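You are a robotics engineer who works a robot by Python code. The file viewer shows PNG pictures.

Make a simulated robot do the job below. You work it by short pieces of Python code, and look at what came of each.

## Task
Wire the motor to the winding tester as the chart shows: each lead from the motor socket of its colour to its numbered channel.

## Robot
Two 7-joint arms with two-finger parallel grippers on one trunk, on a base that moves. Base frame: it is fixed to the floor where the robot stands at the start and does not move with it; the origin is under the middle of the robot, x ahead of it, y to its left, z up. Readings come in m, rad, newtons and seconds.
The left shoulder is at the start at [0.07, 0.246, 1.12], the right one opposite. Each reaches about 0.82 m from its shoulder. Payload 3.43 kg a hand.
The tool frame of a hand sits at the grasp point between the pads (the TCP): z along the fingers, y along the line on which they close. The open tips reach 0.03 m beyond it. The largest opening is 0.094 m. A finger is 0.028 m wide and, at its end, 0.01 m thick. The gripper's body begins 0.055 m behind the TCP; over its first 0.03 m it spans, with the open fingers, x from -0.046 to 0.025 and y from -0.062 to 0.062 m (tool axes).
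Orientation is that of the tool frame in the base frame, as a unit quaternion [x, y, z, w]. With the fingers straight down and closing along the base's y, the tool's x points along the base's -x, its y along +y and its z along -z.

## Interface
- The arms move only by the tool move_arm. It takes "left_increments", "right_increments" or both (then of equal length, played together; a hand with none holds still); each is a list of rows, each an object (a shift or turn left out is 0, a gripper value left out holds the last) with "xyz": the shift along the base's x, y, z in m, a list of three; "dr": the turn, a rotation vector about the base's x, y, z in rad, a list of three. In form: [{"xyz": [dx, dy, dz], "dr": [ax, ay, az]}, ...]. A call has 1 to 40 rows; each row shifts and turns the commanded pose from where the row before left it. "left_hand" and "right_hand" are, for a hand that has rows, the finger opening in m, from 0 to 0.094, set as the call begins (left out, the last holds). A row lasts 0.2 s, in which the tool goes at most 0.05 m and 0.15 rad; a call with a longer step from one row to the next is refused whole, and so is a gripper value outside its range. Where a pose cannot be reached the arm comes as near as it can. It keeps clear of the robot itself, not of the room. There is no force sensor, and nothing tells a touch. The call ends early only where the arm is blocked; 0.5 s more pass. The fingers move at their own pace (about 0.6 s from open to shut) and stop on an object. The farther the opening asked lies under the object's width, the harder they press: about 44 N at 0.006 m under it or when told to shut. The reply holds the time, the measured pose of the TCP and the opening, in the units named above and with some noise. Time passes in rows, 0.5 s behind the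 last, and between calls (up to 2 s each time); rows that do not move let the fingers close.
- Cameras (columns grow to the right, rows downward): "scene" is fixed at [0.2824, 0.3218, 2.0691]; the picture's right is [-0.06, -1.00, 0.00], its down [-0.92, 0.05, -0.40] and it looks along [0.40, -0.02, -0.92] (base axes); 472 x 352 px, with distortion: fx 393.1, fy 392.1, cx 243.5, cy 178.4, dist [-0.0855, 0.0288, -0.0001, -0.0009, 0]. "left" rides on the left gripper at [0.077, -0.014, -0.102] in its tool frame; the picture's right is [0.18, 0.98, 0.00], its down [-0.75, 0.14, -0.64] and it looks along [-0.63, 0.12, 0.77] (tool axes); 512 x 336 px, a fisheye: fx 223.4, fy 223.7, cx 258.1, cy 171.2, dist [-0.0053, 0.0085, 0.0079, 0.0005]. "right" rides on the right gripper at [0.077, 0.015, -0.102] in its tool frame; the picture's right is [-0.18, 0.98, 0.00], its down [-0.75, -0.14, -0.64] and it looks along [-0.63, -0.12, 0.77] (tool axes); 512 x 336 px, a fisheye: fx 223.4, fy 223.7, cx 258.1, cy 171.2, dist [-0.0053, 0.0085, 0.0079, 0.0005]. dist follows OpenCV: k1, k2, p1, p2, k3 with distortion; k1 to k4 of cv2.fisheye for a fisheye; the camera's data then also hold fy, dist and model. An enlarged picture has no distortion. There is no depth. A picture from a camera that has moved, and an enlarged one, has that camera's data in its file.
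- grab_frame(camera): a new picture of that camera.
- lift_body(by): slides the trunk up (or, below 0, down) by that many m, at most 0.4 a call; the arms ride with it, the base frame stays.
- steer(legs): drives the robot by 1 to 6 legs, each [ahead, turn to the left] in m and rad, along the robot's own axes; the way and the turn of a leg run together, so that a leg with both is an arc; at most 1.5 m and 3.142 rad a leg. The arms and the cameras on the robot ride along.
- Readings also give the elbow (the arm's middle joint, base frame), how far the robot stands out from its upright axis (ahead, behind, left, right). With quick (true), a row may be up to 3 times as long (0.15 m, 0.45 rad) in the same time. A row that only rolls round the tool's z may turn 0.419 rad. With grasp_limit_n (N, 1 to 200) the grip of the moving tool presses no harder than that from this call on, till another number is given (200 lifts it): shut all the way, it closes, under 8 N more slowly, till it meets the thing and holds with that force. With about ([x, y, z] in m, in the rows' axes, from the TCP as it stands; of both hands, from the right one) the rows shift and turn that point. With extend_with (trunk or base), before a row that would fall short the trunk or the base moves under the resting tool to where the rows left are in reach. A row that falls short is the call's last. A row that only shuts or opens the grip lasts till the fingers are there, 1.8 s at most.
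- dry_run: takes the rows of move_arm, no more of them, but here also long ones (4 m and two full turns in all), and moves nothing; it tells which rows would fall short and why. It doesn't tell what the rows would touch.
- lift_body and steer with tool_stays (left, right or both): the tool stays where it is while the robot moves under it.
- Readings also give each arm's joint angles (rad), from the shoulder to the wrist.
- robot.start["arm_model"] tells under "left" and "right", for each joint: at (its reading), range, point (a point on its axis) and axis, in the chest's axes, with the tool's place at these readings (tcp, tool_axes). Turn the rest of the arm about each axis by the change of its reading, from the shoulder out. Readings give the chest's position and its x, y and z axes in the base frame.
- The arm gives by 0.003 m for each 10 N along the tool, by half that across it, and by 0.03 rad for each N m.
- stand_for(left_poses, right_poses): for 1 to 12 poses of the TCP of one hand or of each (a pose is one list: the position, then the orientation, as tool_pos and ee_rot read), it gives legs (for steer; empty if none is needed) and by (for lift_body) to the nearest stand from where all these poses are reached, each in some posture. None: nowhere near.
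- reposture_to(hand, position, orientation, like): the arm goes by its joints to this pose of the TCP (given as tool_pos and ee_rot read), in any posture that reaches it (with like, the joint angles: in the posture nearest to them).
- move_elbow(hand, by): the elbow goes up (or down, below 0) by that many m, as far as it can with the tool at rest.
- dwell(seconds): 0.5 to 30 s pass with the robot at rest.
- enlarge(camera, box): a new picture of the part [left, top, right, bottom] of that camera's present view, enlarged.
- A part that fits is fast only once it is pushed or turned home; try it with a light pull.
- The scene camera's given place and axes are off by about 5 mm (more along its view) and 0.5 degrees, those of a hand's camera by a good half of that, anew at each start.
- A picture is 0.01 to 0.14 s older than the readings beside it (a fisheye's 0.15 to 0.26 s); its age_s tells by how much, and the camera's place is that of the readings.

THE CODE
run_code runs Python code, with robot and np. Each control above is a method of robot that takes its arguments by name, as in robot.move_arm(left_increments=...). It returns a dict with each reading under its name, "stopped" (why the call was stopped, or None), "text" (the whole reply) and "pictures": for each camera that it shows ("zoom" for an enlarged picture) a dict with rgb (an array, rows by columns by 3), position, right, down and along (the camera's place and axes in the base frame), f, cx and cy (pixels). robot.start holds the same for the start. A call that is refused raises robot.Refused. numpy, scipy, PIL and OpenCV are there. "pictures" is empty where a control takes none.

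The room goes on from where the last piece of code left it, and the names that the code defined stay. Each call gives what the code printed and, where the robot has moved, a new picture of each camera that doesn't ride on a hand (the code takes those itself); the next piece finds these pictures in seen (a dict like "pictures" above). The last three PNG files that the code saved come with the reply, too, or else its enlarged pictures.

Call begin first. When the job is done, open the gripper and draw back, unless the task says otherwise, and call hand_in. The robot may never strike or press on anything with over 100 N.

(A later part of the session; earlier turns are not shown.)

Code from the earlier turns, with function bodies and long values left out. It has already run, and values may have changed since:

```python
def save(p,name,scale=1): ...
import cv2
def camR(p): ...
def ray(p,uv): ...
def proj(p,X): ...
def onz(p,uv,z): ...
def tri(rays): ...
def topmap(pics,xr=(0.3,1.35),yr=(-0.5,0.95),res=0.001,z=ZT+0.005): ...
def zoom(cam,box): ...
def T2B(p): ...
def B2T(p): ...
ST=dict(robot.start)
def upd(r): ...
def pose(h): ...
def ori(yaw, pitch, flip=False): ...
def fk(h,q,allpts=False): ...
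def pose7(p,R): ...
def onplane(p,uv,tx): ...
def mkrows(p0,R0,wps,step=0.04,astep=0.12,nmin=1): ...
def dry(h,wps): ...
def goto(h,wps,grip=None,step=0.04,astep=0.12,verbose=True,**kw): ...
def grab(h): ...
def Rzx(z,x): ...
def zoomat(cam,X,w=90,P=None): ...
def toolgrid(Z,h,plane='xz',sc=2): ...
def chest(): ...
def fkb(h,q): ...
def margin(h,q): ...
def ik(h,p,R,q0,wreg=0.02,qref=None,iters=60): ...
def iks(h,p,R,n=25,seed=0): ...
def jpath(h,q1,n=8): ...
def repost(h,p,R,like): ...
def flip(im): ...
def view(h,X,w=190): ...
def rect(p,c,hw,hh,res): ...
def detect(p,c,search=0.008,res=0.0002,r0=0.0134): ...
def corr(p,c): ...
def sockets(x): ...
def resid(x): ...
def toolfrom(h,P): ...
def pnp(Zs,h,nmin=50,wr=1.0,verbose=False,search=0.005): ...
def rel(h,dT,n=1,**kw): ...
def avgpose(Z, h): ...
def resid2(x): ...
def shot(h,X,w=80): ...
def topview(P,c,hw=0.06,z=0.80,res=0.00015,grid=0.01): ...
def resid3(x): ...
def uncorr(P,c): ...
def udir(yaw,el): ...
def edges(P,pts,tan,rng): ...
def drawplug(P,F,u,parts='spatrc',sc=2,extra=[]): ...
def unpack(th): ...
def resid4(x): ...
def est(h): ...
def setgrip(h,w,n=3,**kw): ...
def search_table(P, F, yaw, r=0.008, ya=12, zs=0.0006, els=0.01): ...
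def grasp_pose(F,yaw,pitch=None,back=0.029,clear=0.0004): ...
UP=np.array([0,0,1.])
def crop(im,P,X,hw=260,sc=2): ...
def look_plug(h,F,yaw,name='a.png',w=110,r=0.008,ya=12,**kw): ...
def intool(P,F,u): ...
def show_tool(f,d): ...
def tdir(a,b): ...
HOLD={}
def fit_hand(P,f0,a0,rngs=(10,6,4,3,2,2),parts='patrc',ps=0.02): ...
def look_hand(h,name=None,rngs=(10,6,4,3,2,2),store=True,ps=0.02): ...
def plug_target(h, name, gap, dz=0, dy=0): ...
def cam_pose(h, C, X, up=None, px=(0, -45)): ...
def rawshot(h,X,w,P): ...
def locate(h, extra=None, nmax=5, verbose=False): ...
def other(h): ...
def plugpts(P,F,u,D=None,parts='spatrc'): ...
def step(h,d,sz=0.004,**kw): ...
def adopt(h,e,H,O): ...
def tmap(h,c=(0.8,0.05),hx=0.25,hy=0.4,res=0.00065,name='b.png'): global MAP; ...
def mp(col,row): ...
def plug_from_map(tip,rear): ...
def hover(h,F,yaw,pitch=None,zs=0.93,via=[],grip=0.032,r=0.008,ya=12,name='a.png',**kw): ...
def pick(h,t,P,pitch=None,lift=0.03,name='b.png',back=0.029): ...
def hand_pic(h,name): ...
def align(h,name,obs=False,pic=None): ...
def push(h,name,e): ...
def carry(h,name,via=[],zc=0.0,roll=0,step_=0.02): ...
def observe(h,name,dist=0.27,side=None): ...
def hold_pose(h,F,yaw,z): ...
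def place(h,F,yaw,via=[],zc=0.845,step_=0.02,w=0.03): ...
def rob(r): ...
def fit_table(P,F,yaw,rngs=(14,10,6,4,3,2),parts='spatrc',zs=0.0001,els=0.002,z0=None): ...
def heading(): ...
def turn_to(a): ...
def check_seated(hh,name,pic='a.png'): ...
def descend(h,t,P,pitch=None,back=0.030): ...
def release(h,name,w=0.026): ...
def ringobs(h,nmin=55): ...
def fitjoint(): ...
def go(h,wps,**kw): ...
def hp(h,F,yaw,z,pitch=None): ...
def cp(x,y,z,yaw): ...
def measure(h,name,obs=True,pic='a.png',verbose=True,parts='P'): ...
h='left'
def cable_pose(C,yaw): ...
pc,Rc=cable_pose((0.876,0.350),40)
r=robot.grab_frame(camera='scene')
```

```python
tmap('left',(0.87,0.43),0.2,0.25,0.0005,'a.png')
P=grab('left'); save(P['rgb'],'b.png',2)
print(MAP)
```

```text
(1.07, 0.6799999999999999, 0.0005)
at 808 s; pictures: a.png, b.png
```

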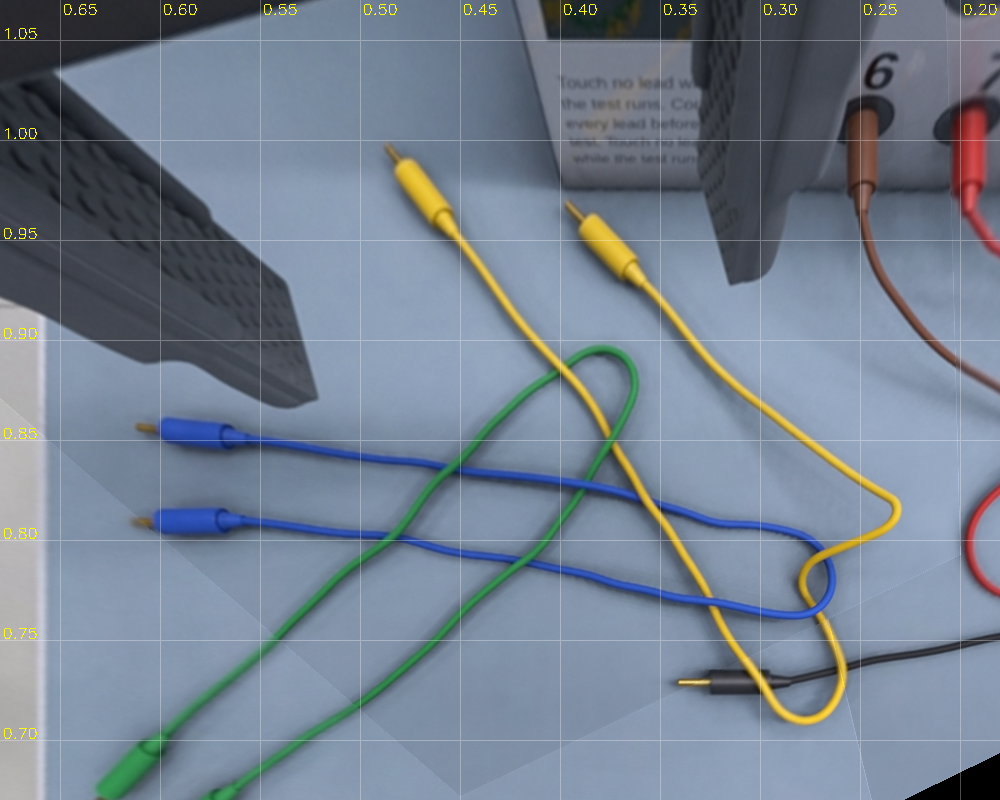

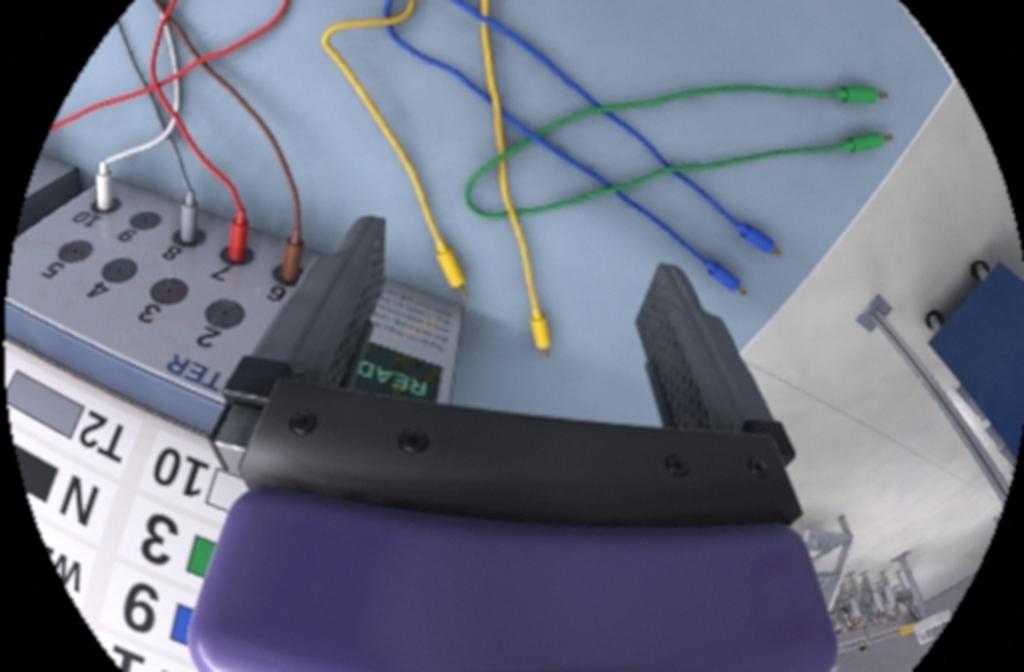

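```python
C=mp(820,447); print(C)
go('left',[cp(C[0],C[1],0.92,45),cp(C[0],C[1],0.84,50)],grip=0.028)
P=shot('left',T2B([C[0],C[1],0.802]),200); im=P['rgb'].copy()
uv=proj(P,T2B([C[0],C[1],0.802])); cv2.circle(im,tuple(int(v) for v in uv),6,(255,0,0),2); save(im,'a.png')
print(ST['left_joint angles'])
```

```text
[0.8465 0.27  ]
[2.25, 0.042, 0.209, 1.885, -0.623, -0.471, 1.686]
at 811 s; pictures: scene, a.png
```

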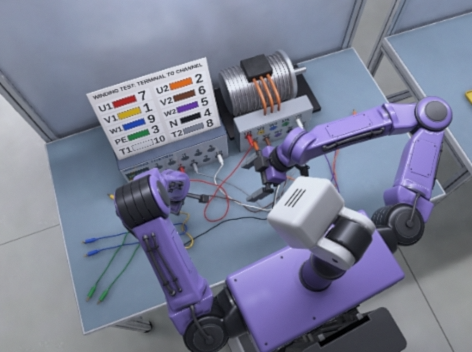

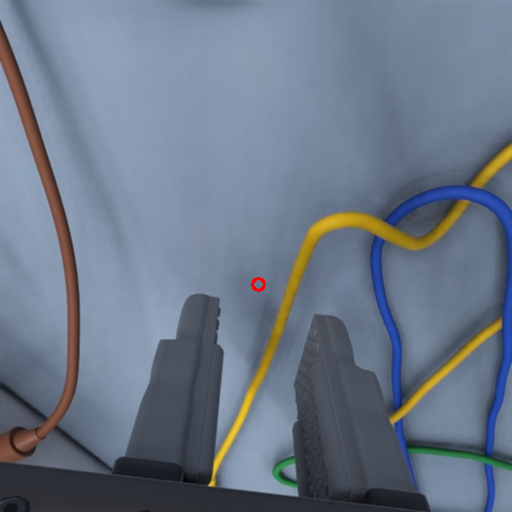

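```python
def ymask(P):
    rgb=P['rgb'].astype(float); return (rgb[...,0]>rgb[...,2]+50)&(rgb[...,1]>rgb[...,2]+35)&(rgb[...,1]>0.65*rgb[...,0])
P1=P
u50=np.array([np.cos(np.radians(50)),np.sin(np.radians(50))]); l50=np.array([-u50[1],u50[0]])
c2=C+0.035*l50
go('left',[cp(c2[0],c2[1],0.85,50)])
P2=shot('left',T2B([C[0],C[1],0.802]),200); save(P2['rgb'],'a.png')
D1=cv2.distanceTransform(ymask(P1).astype(np.uint8),cv2.DIST_L2,3); D2=cv2.distanceTransform(ymask(P2).astype(np.uint8),cv2.DIST_L2,3)
for s in (-0.015,0,0.015,0.03):
    L,Z=np.meshgrid(np.arange(-0.01,0.03,0.0005),np.arange(0.8,0.84,0.0005)); X=T2B(np.stack([C[0]+s*u50[0]+L*l50[0],C[1]+s*u50[1]+L*l50[1],Z],-1))
    sc=1
    for P_,D in((P1,D1),(P2,D2)):
        uv=np.clip(np.round(proj(P_,X)).astype(int),0,511); sc=sc*D[uv[...,1],uv[...,0]]
    k=np.unravel_index(sc.argmax(),sc.shape); print(s,L[k],Z[k],sc[k])
```

```text
-0.015 0.007500000000000015 0.8309999999999966 26.75719
0 0.007500000000000015 0.8249999999999973 21.609484
0.015 -0.01 0.8 0.0
0.03 -0.01 0.8 0.0
at 812 s; pictures: scene, a.png
```

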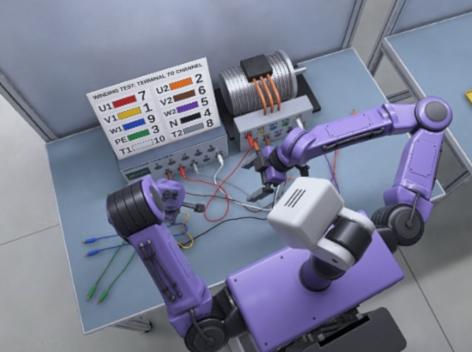

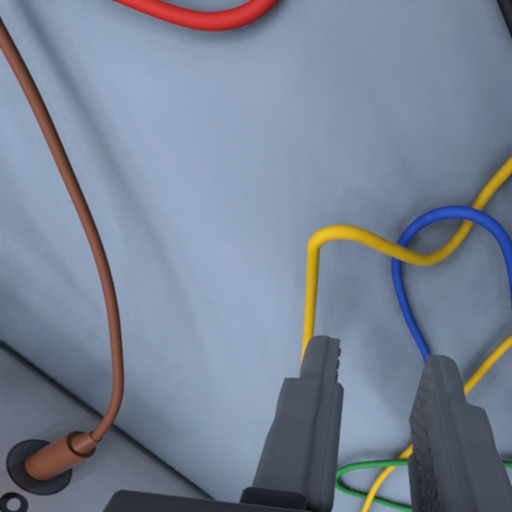

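```python
c=C+0.0075*l50+0.015*u50
go('left',[cp(c[0],c[1],0.85,50),cp(c[0],c[1],0.808,50)],step=0.015)
print(setgrip('left',0,n=7,grasp_limit_n=15))
P=shot('left',T2B([c[0],c[1],0.81]),200); save(P['rgb'],'a.png')
c3=c-0.075*np.array([np.cos(np.radians(42)),np.sin(np.radians(42))])
go('left',[cp(c3[0],c3[1],0.815,42)],step=0.012)
P=grab('left'); save(P['rgb'],'b.png',2)
Z=zoom('scene',[90,160,260,290]); save(Z['rgb'],'c.png')
```

```text
0.0031
at 820 s; pictures: scene, a.png, b.png, c.png
```

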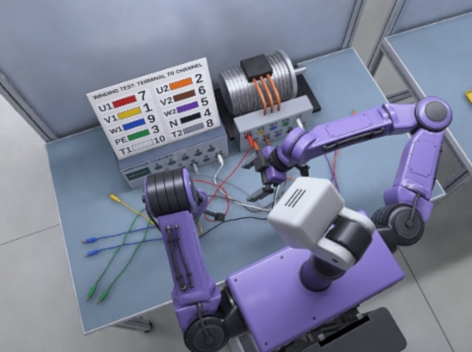

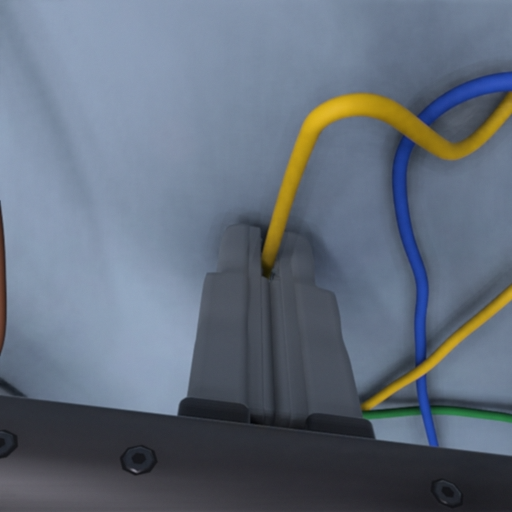

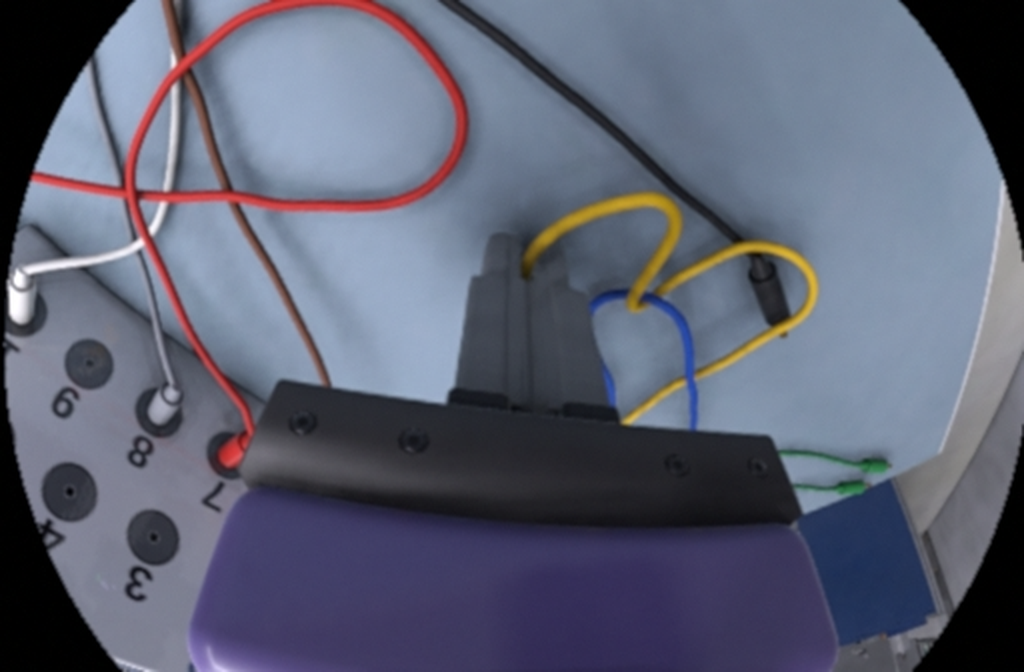

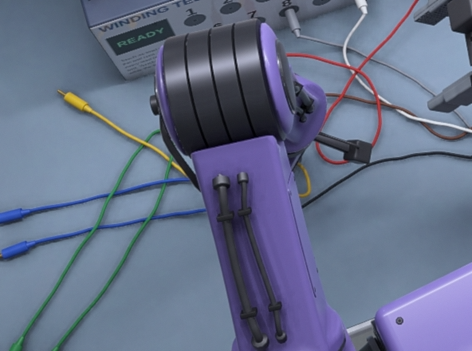

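```python
setgrip('left',0.028,n=4,grasp_limit_n=200)
go('left',[cp(c3[0],c3[1],0.90,42),(T2B([0.84,0.38,1.0]),ori(15,6))],grip=None)
setgrip('left',0.094)
tmap('left',(0.87,0.43),0.2,0.25,0.0005,'a.png')
print(pose('left'), ST['left_joint angles'])
```

```text
(array([0.6868, 0.6191, 0.9993]), array([[-0.84  , -0.5348,  0.0914],
       [-0.5317,  0.845 ,  0.0577],
       [-0.1081, -0.0001, -0.9941]])) [2.646, 0.62, 0.162, 1.979, -0.703, -0.922, 0.949]
at 825 s; pictures: scene, a.png
```

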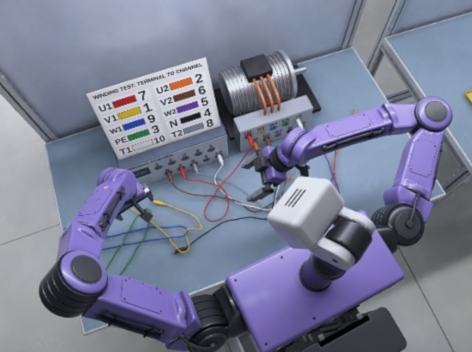

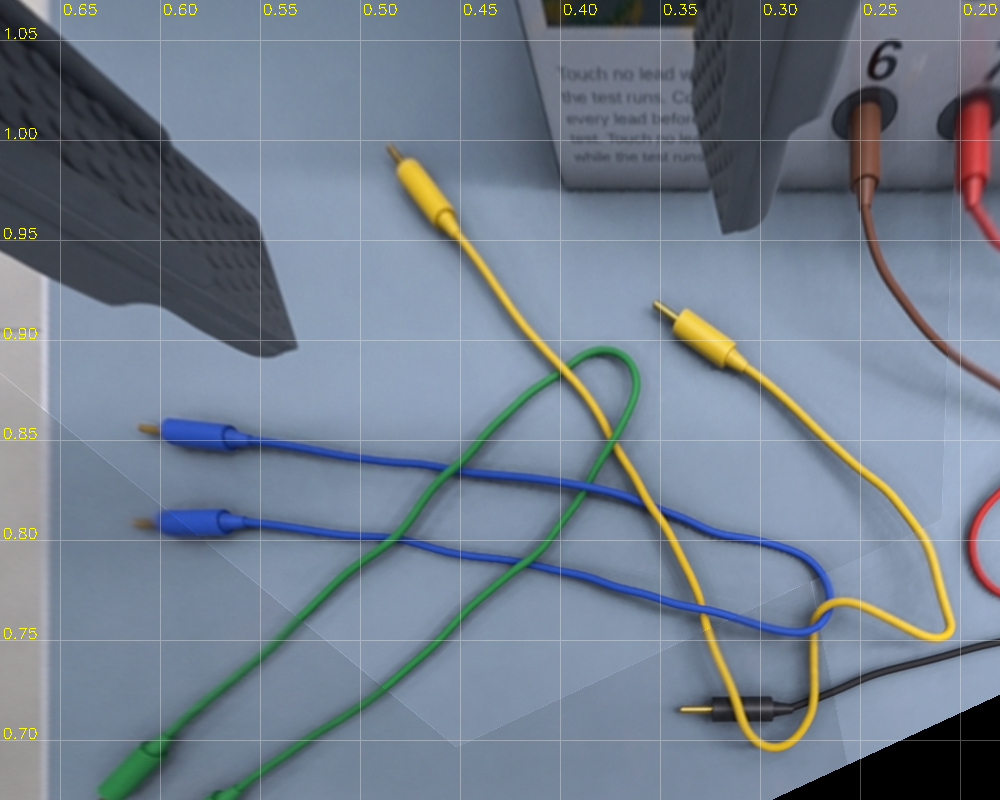

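```python
F,yaw=plug_from_map((655,303),(733,358)); print(F,yaw)
t,q,P=hover('left',F,yaw,zs=0.92,via=[(T2B([0.86,0.33,0.96]),ori(45,21))])
print(ST['left_joint angles'])
```

```text
[0.9093 0.3394] 54.81125686799596
plug [0.9096 0.3417 0.8065] yaw 54.5 el 0.0 inl 1.00
[2.19, -0.159, 0.047, 1.761, -0.754, -0.396, 1.93]
at 828 s; pictures: scene, a.png
```

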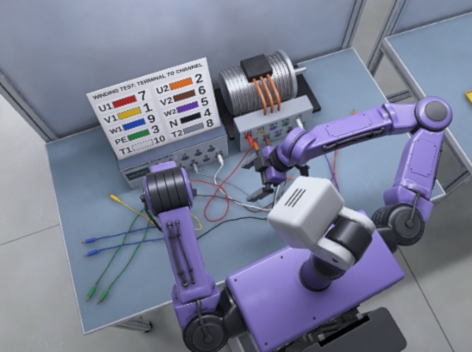

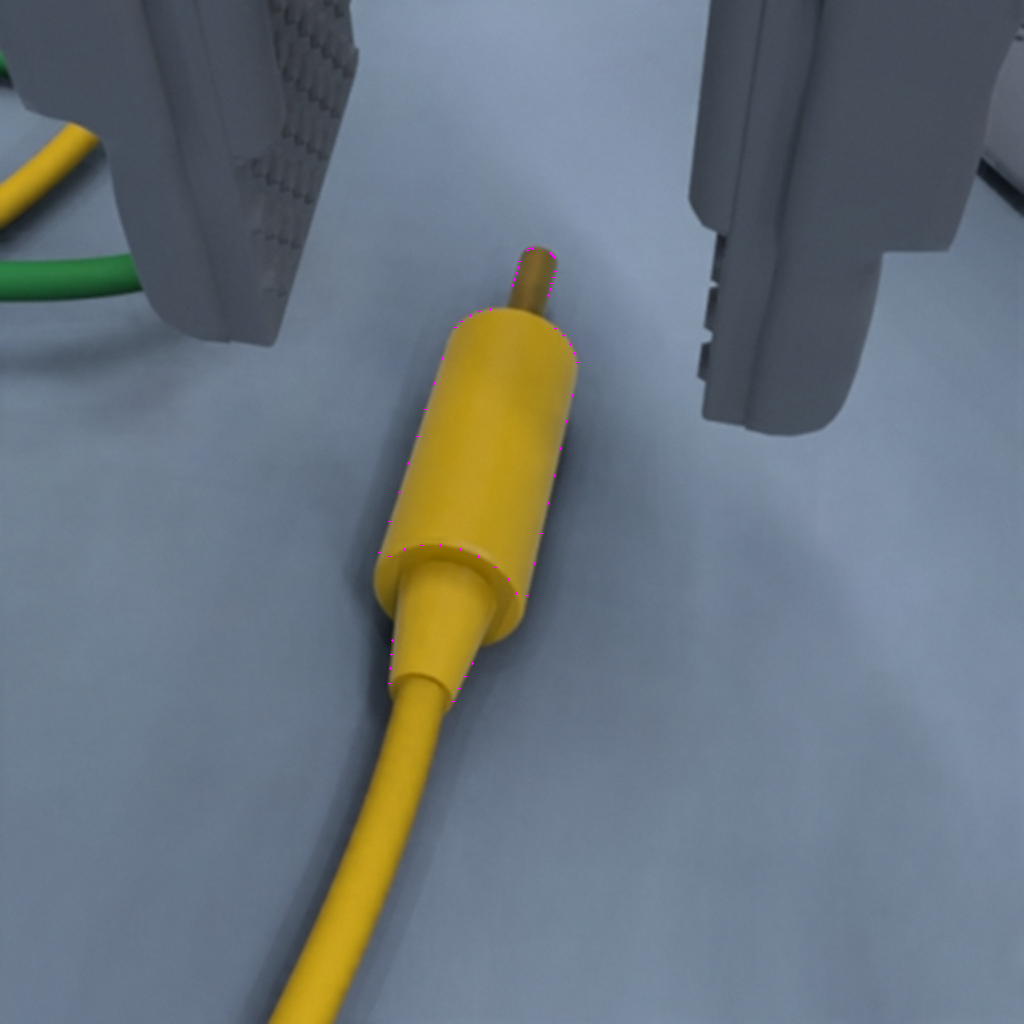

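```python
pick('left',t,P,lift=0.04,name=None)
go('left',[hp('left',(0.89,0.31),35,0.93),hp('left',(0.88,0.29),15,1.02)],step=0.02)
save(flip(grab('right')['rgb']) if False else grab('right')['rgb'][::-1,::-1],'a.png',2)
save(grab('left')['rgb'],'b.png',2)
print(HOLD['left'],ST['left_joint angles'])
```

```text
plug [0.9095 0.3419 0.8066] yaw 54.5 el 0.1 inl 0.98
last step [ 0.9947  1.4243 -1.5566]
plug [0.9101 0.3421 0.8065] yaw 54.4 el 0.1 inl 0.98
before closing F_tool(mm) [-15.7  -0.4  34.6] pitch 20.8 yaw -0.2 tip clearance 0.2
grip 0.0111 0.0111
[-0.0157  0.0004  0.0346  0.3636  0.    ] [2.784, 0.312, 0.284, 2.155, -0.873, -0.661, 1.312]
at 837 s; pictures: scene, a.png, b.png
```

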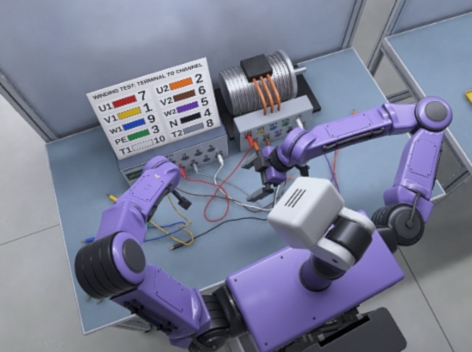

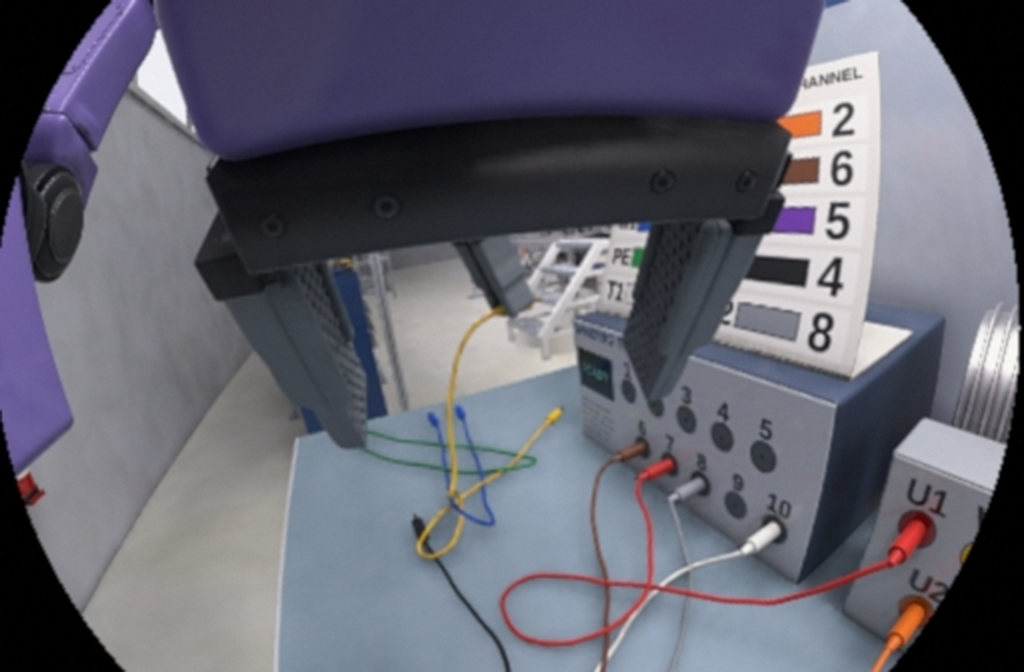

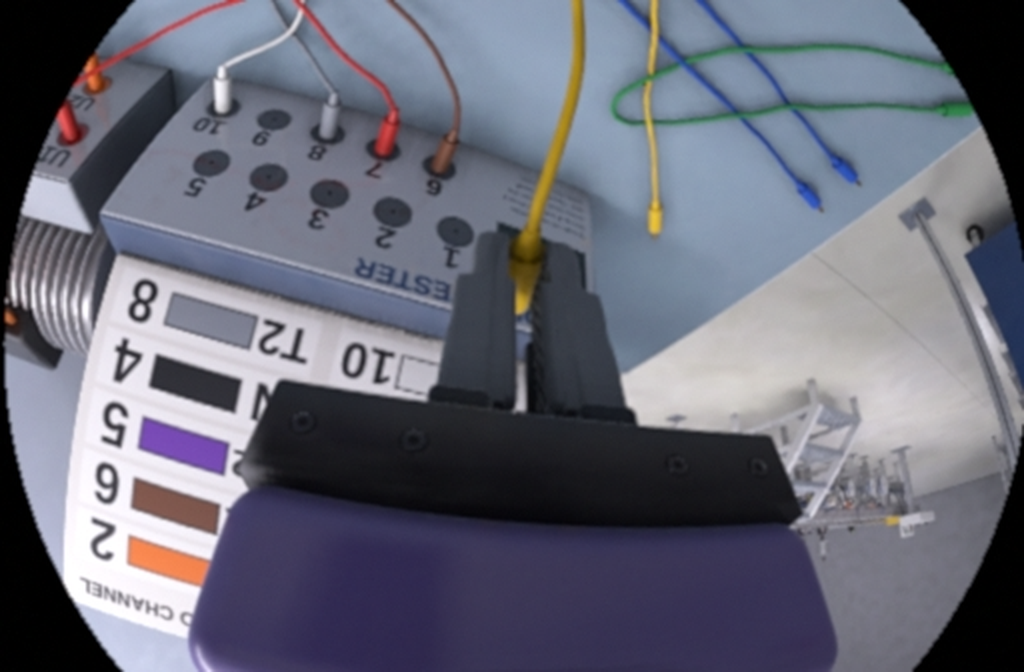

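```python
wps=[hp('left',(0.89,0.28),5,1.10,pitch=35)]
print(dry('left',wps)[:300])
go('left',wps,step=0.012)
def mon(h,X,w=200,name='a.png'):
    P=shot(h,T2B(X),w); save(P['rgb'][::-1,::-1],name,1.6); return P
mon('right',[0.80,0.33,0.83],130)
print(ST['left_joint angles'])
```

```text
every row is in reach
[2.962, 0.497, 0.346, 2.253, -1.152, -0.707, 1.372]
at 839 s; pictures: scene, a.png
```

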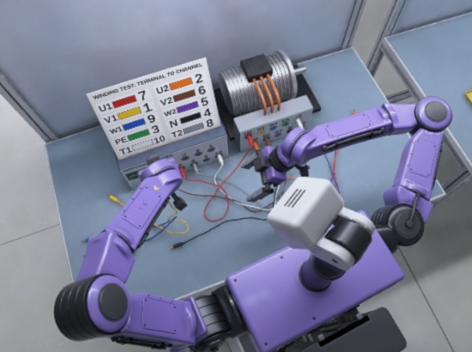

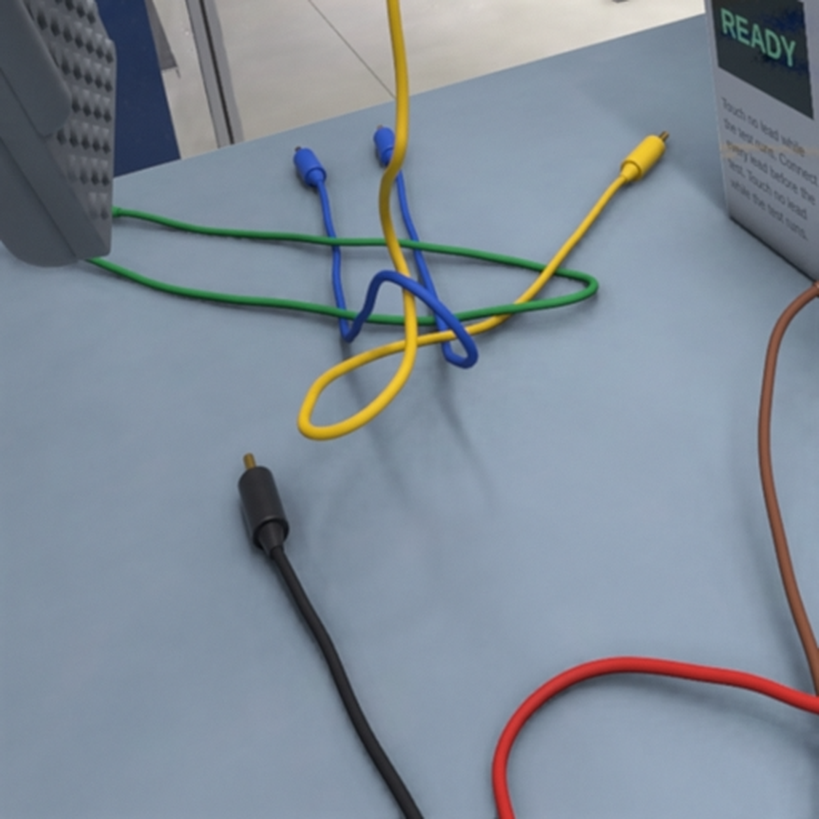

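```python
r=upd(robot.lift_body(by=0.06)); print(r['stopped'],B2T(pose('left')[0]))
mon('right',[0.80,0.33,0.86],130)
print([k for k in ST.keys()])
```

```text
None [0.8593 0.2755 1.1803]
['stopped', 'text', 'time_s', 'left_tool_pos', 'left_ee_rot', 'left_grip_width', 'left_joint angles', 'left_elbow', 'right_tool_pos', 'right_ee_rot', 'right_grip_width', 'right_joint angles', 'right_elbow', 'trunk travel left (down, up)', 'robot x, y, heading', 'stands out', 'chest position', 'chest axes', 'pictures', 'arm_model', "right joints allow a turn about the tool's z of", "left joints allow a turn about the tool's z of", 'left hand out of reach, approached as far as the arm can', 'cut short', 'right hand out of reach, approached as far as the arm can']
at 841 s; pictures: scene, a.png
```

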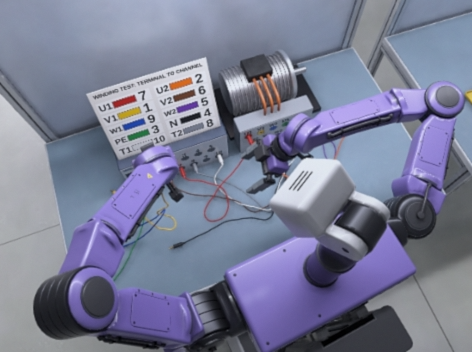

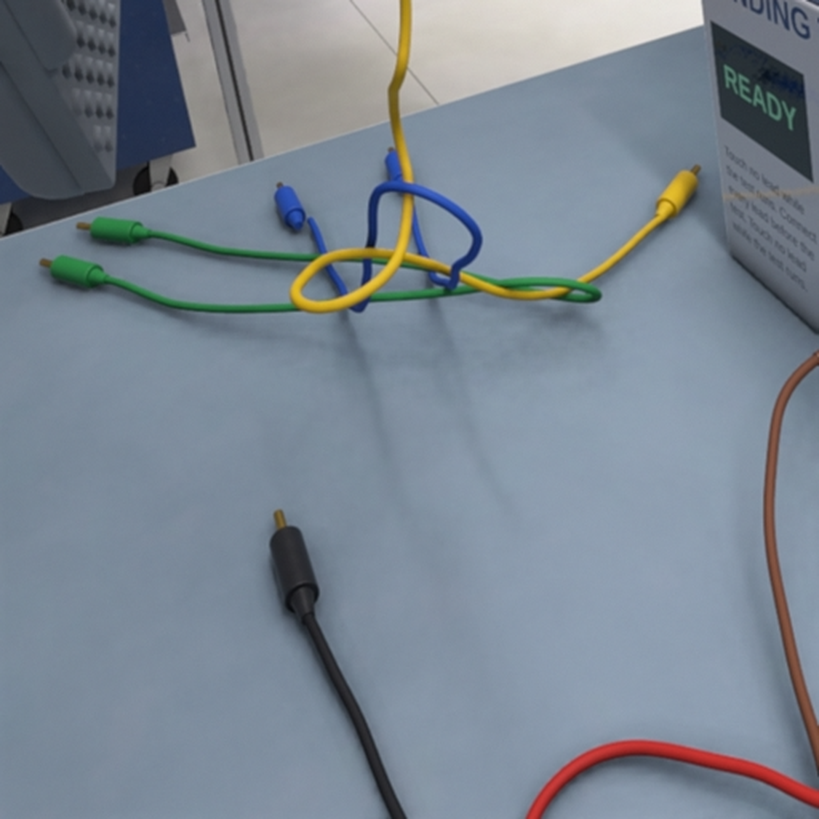

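```python
print(ST['trunk travel left (down, up)'],B2T(pose('right')[0]))
Pa=shot('right',T2B([0.80,0.36,0.89]),80); save(Pa['rgb'][::-1,::-1],'a.png',1.8)
po,R=cam_pose('right',T2B([0.62,0.16,1.0]),T2B([0.80,0.37,0.88]),px=(0,-50)); print(B2T(po)); print(dry('right',[(po,R)])[:300])
save(grab('left')['rgb'],'b.png',2)
Z=zoom('scene',[90,170,210,290]); save(Z['rgb'],'c.png',2)
```

```text
[-0.832, 0.008] [0.7624 0.0381 1.125 ]
[0.705  0.2528 0.9708]
every row is in reach
at 842 s; pictures: scene, a.png, b.png, c.png
```

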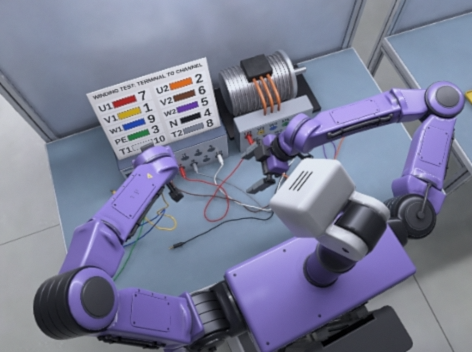

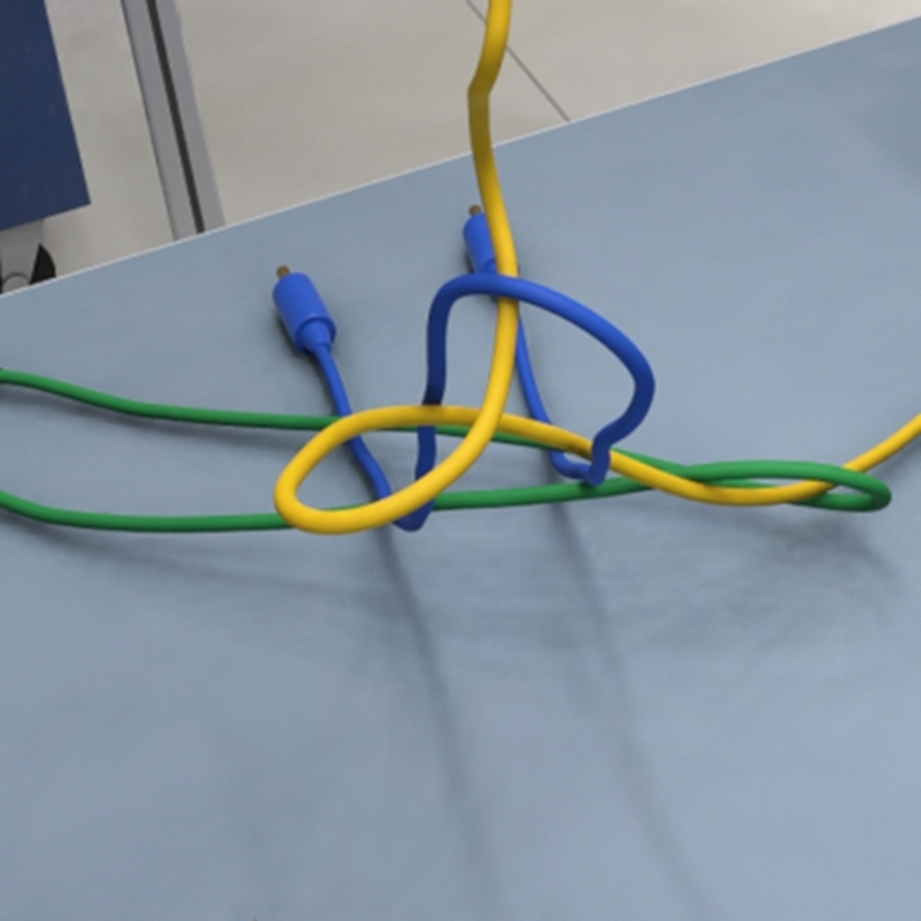

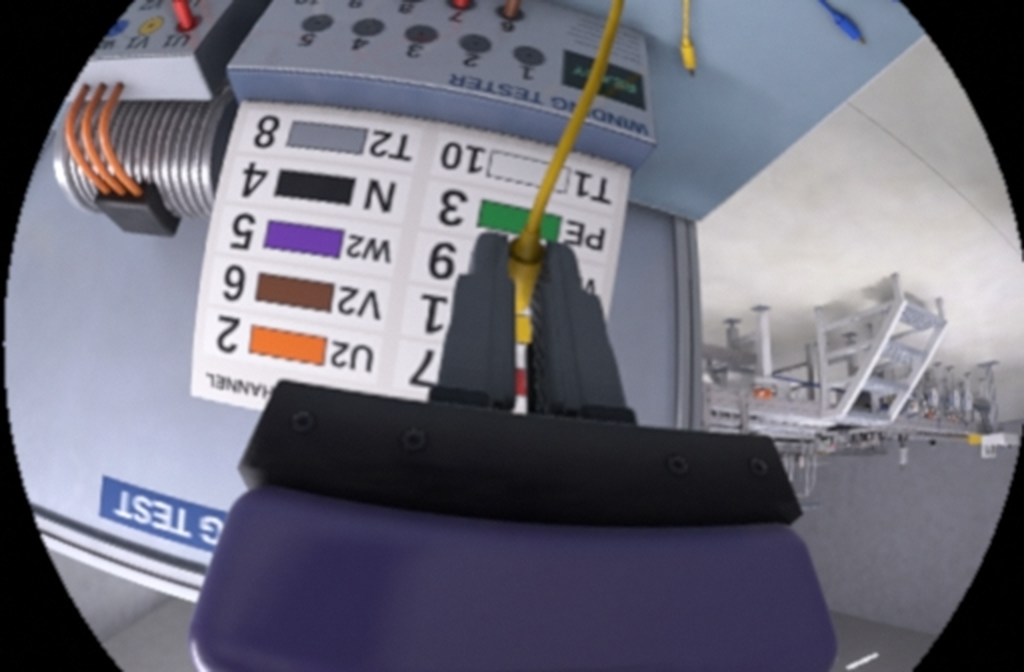

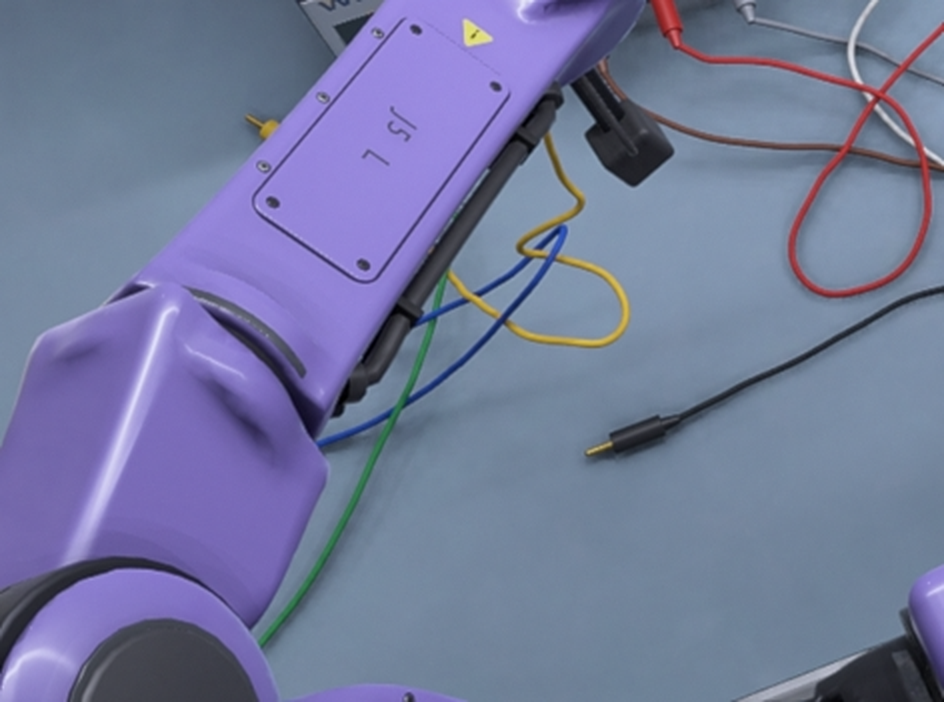

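```python
def cmask(P,col):
    hsv=cv2.cvtColor(P['rgb'],cv2.COLOR_RGB2HSV).astype(int); H,S,V=hsv[...,0],hsv[...,1],hsv[...,2]
    rng={'yellow':(17,32,130),'blue':(106,120,150),'green':(55,85,100),'purple':(125,145,130),'orange':(5,16,140),'red':(170,184,140)}[col]
    return (((H>=rng[0])&(H<=rng[1]))|(H+180<=rng[1]))&(S>rng[2])&(V>30)
def carve(Vs,col,lo,hi,res=0.0015,dil=1,occ=('yellow','blue','green')):
    g=np.stack(np.meshgrid(*[np.arange(a,b,res) for a,b in zip(lo,hi)],indexing='ij'),-1).reshape(-1,3)
    for P in Vs:
        m=cv2.dilate(cmask(P,col).astype(np.uint8),np.ones((2*dil+1,2*dil+1),np.uint8))>0
        uv=np.round(proj(P,T2B(g))).astype(int); H_,W_=m.shape; ok=(uv[:,0]>=0)&(uv[:,0]<W_)&(uv[:,1]>=0)&(uv[:,1]<H_)
        g=g[ok]; uv=uv[ok]; g=g[m[uv[:,1],uv[:,0]]]
    return g
def plot3(pts,lo,hi,name='b.png',s=3000):
    cols={'yellow':(230,200,0),'blue':(30,70,255),'green':(0,160,60),'purple':(150,50,200),'orange':(255,120,0),'red':(220,0,0)}
    W=int((hi[1]-lo[1])*s); H1=int((hi[0]-lo[0])*s); H2=int((hi[2]-lo[2])*s); im=np.full((H1+H2+10,W,3),255,np.uint8)
    for y in np.arange(np.ceil(lo[1]/0.02)*0.02,hi[1],0.02):
        c=int((hi[1]-y)*s); cv2.line(im,(c,0),(c,im.shape[0]),(215,215,215),1); cv2.putText(im,'%.2f'%y,(c+2,12),0,0.4,(0,0,0),1)
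    for x in np.arange(np.ceil(lo[0]/0.02)*0.02,hi[0],0.02):
        r=int((hi[0]-x)*s); cv2.line(im,(0,r),(W,r),(215,215,215),1); cv2.putText(im,'x%.2f'%x,(2,r-2),0,0.4,(0,0,0),1)
    for z in np.arange(np.ceil(lo[2]/0.02)*0.02,hi[2],0.02):
        r=H1+10+int((hi[2]-z)*s); cv2.line(im,(0,r),(W,r),(215,215,215),1); cv2.putText(im,'z%.2f'%z,(2,r-2),0,0.4,(0,0,0),1)
    im[H1:H1+10]=0
    for k,g in pts.items():
        for p in g:
            c=int((hi[1]-p[1])*s); cv2.circle(im,(c,int((hi[0]-p[0])*s)),2,cols[k],-1); cv2.circle(im,(c,H1+10+int((hi[2]-p[2])*s)),2,cols[k],-1)
    save(im,name)
X0=[0.80,0.35,0.88]
V=[shot('right',T2B(X0),140)]
for Cc in ([0.66,0.06,1.05],[0.62,0.13,0.98]):
    po,R=cam_pose('right',T2B(Cc),T2B(X0),px=(0,-50)); go('right',[(po,R)]); V.append(shot('right',T2B(X0),160))
save(V[-1]['rgb'][::-1,::-1],'a.png',1.8)
lo,hi=(0.70,0.22,0.80),(0.92,0.50,0.98)
pts={k:carve(V,k,lo,hi) for k in ('green','yellow','blue')}; plot3(pts,lo,hi); print({k:len(v) for k,v in pts.items()},ST['right_joint angles'],B2T(pose('right')[0]))
```

```text
{'green': 6515, 'yellow': 4658, 'blue': 4099} [1.354, 0.103, 1.236, 2.005, -2.351, -1.255, 1.751] [0.7046 0.2245 0.9602]
at 846 s; pictures: scene, a.png, b.png
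```

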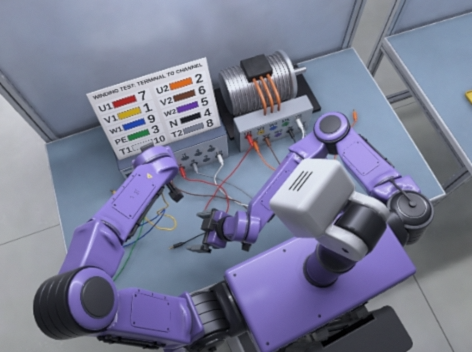

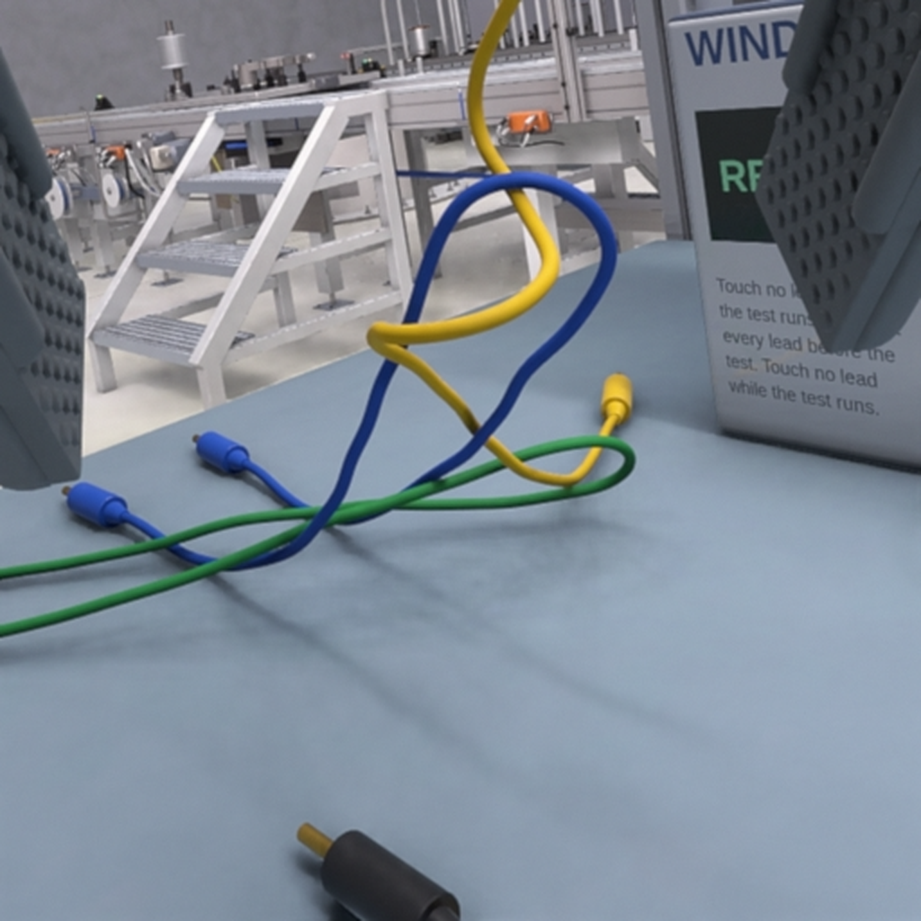

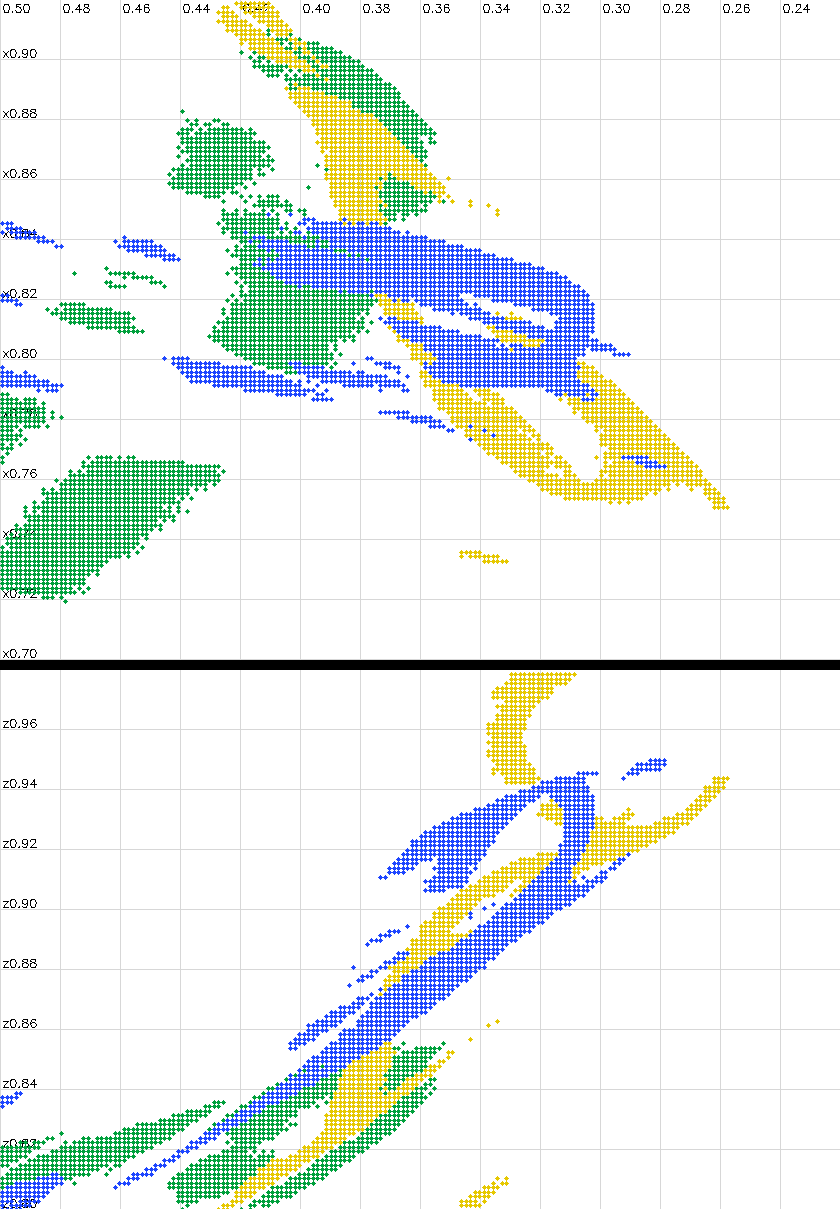

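```python
def tp(x,y,z,yaw,pitch,d=0.024):
    R=ori(yaw,pitch); return T2B([x,y,z])-R@[0,0,d],R
w=[tp(0.77,0.22,0.97,75,60),tp(0.815,0.255,0.94,90,55)]
print(dry('right',w+[tp(0.815,0.305,0.925,90,55),tp(0.80,0.27,0.83,90,40)])[:400])
go('right',w,grip=0.03)
V2=[shot('right',T2B([0.81,0.32,0.92]),200)]
save(V2[0]['rgb'][::-1,::-1],'a.png',1.8)
lo,hi=(0.74,0.26,0.86),(0.86,0.40,0.98)
pts={k:carve(V+V2,k,lo,hi,res=0.001,dil=2) for k in ('yellow','blue')}; plot3(pts,lo,hi,s=4000); print(ST['right_joint angles'])
```

```text
every row is in reach
[1.651, 0.105, 0.934, 1.595, -2.571, 0.042, 1.035]
at 848 s; pictures: scene, a.png, b.png
```

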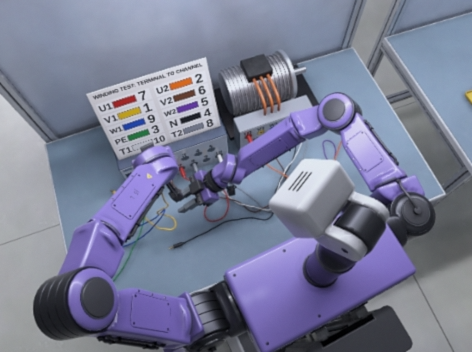

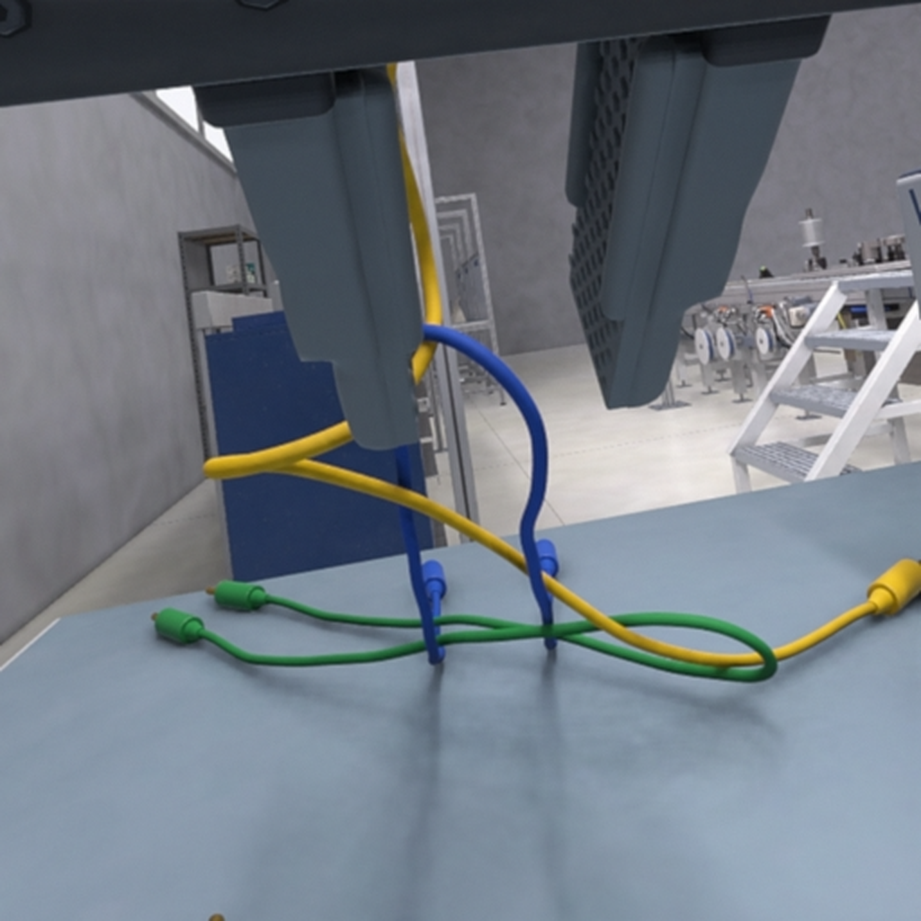

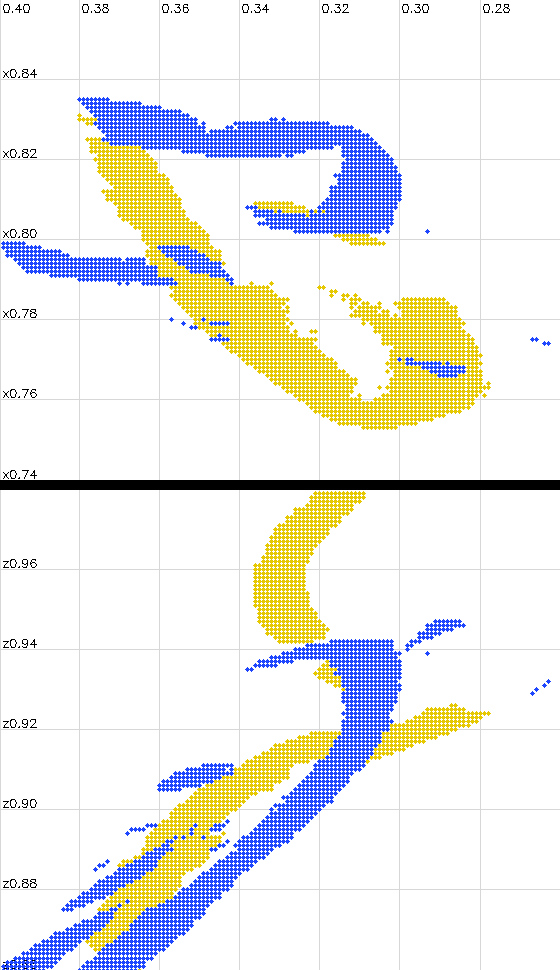

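```python
go('right',[tp(0.825,0.275,0.925,90,60,0.021)],grip=0.022)
go('right',[tp(0.825,0.315,0.908,90,60,0.021)],step=0.01)
save(shot('right',T2B([0.82,0.32,0.91]),200)['rgb'][::-1,::-1],'a.png',1.4)
print(setgrip('right',0,n=7,grasp_limit_n=15))
save(shot('right',T2B([0.82,0.32,0.91]),200)['rgb'][::-1,::-1],'b.png',1.4)
```

```text
0.0035
at 854 s; pictures: scene, a.png, b.png
```

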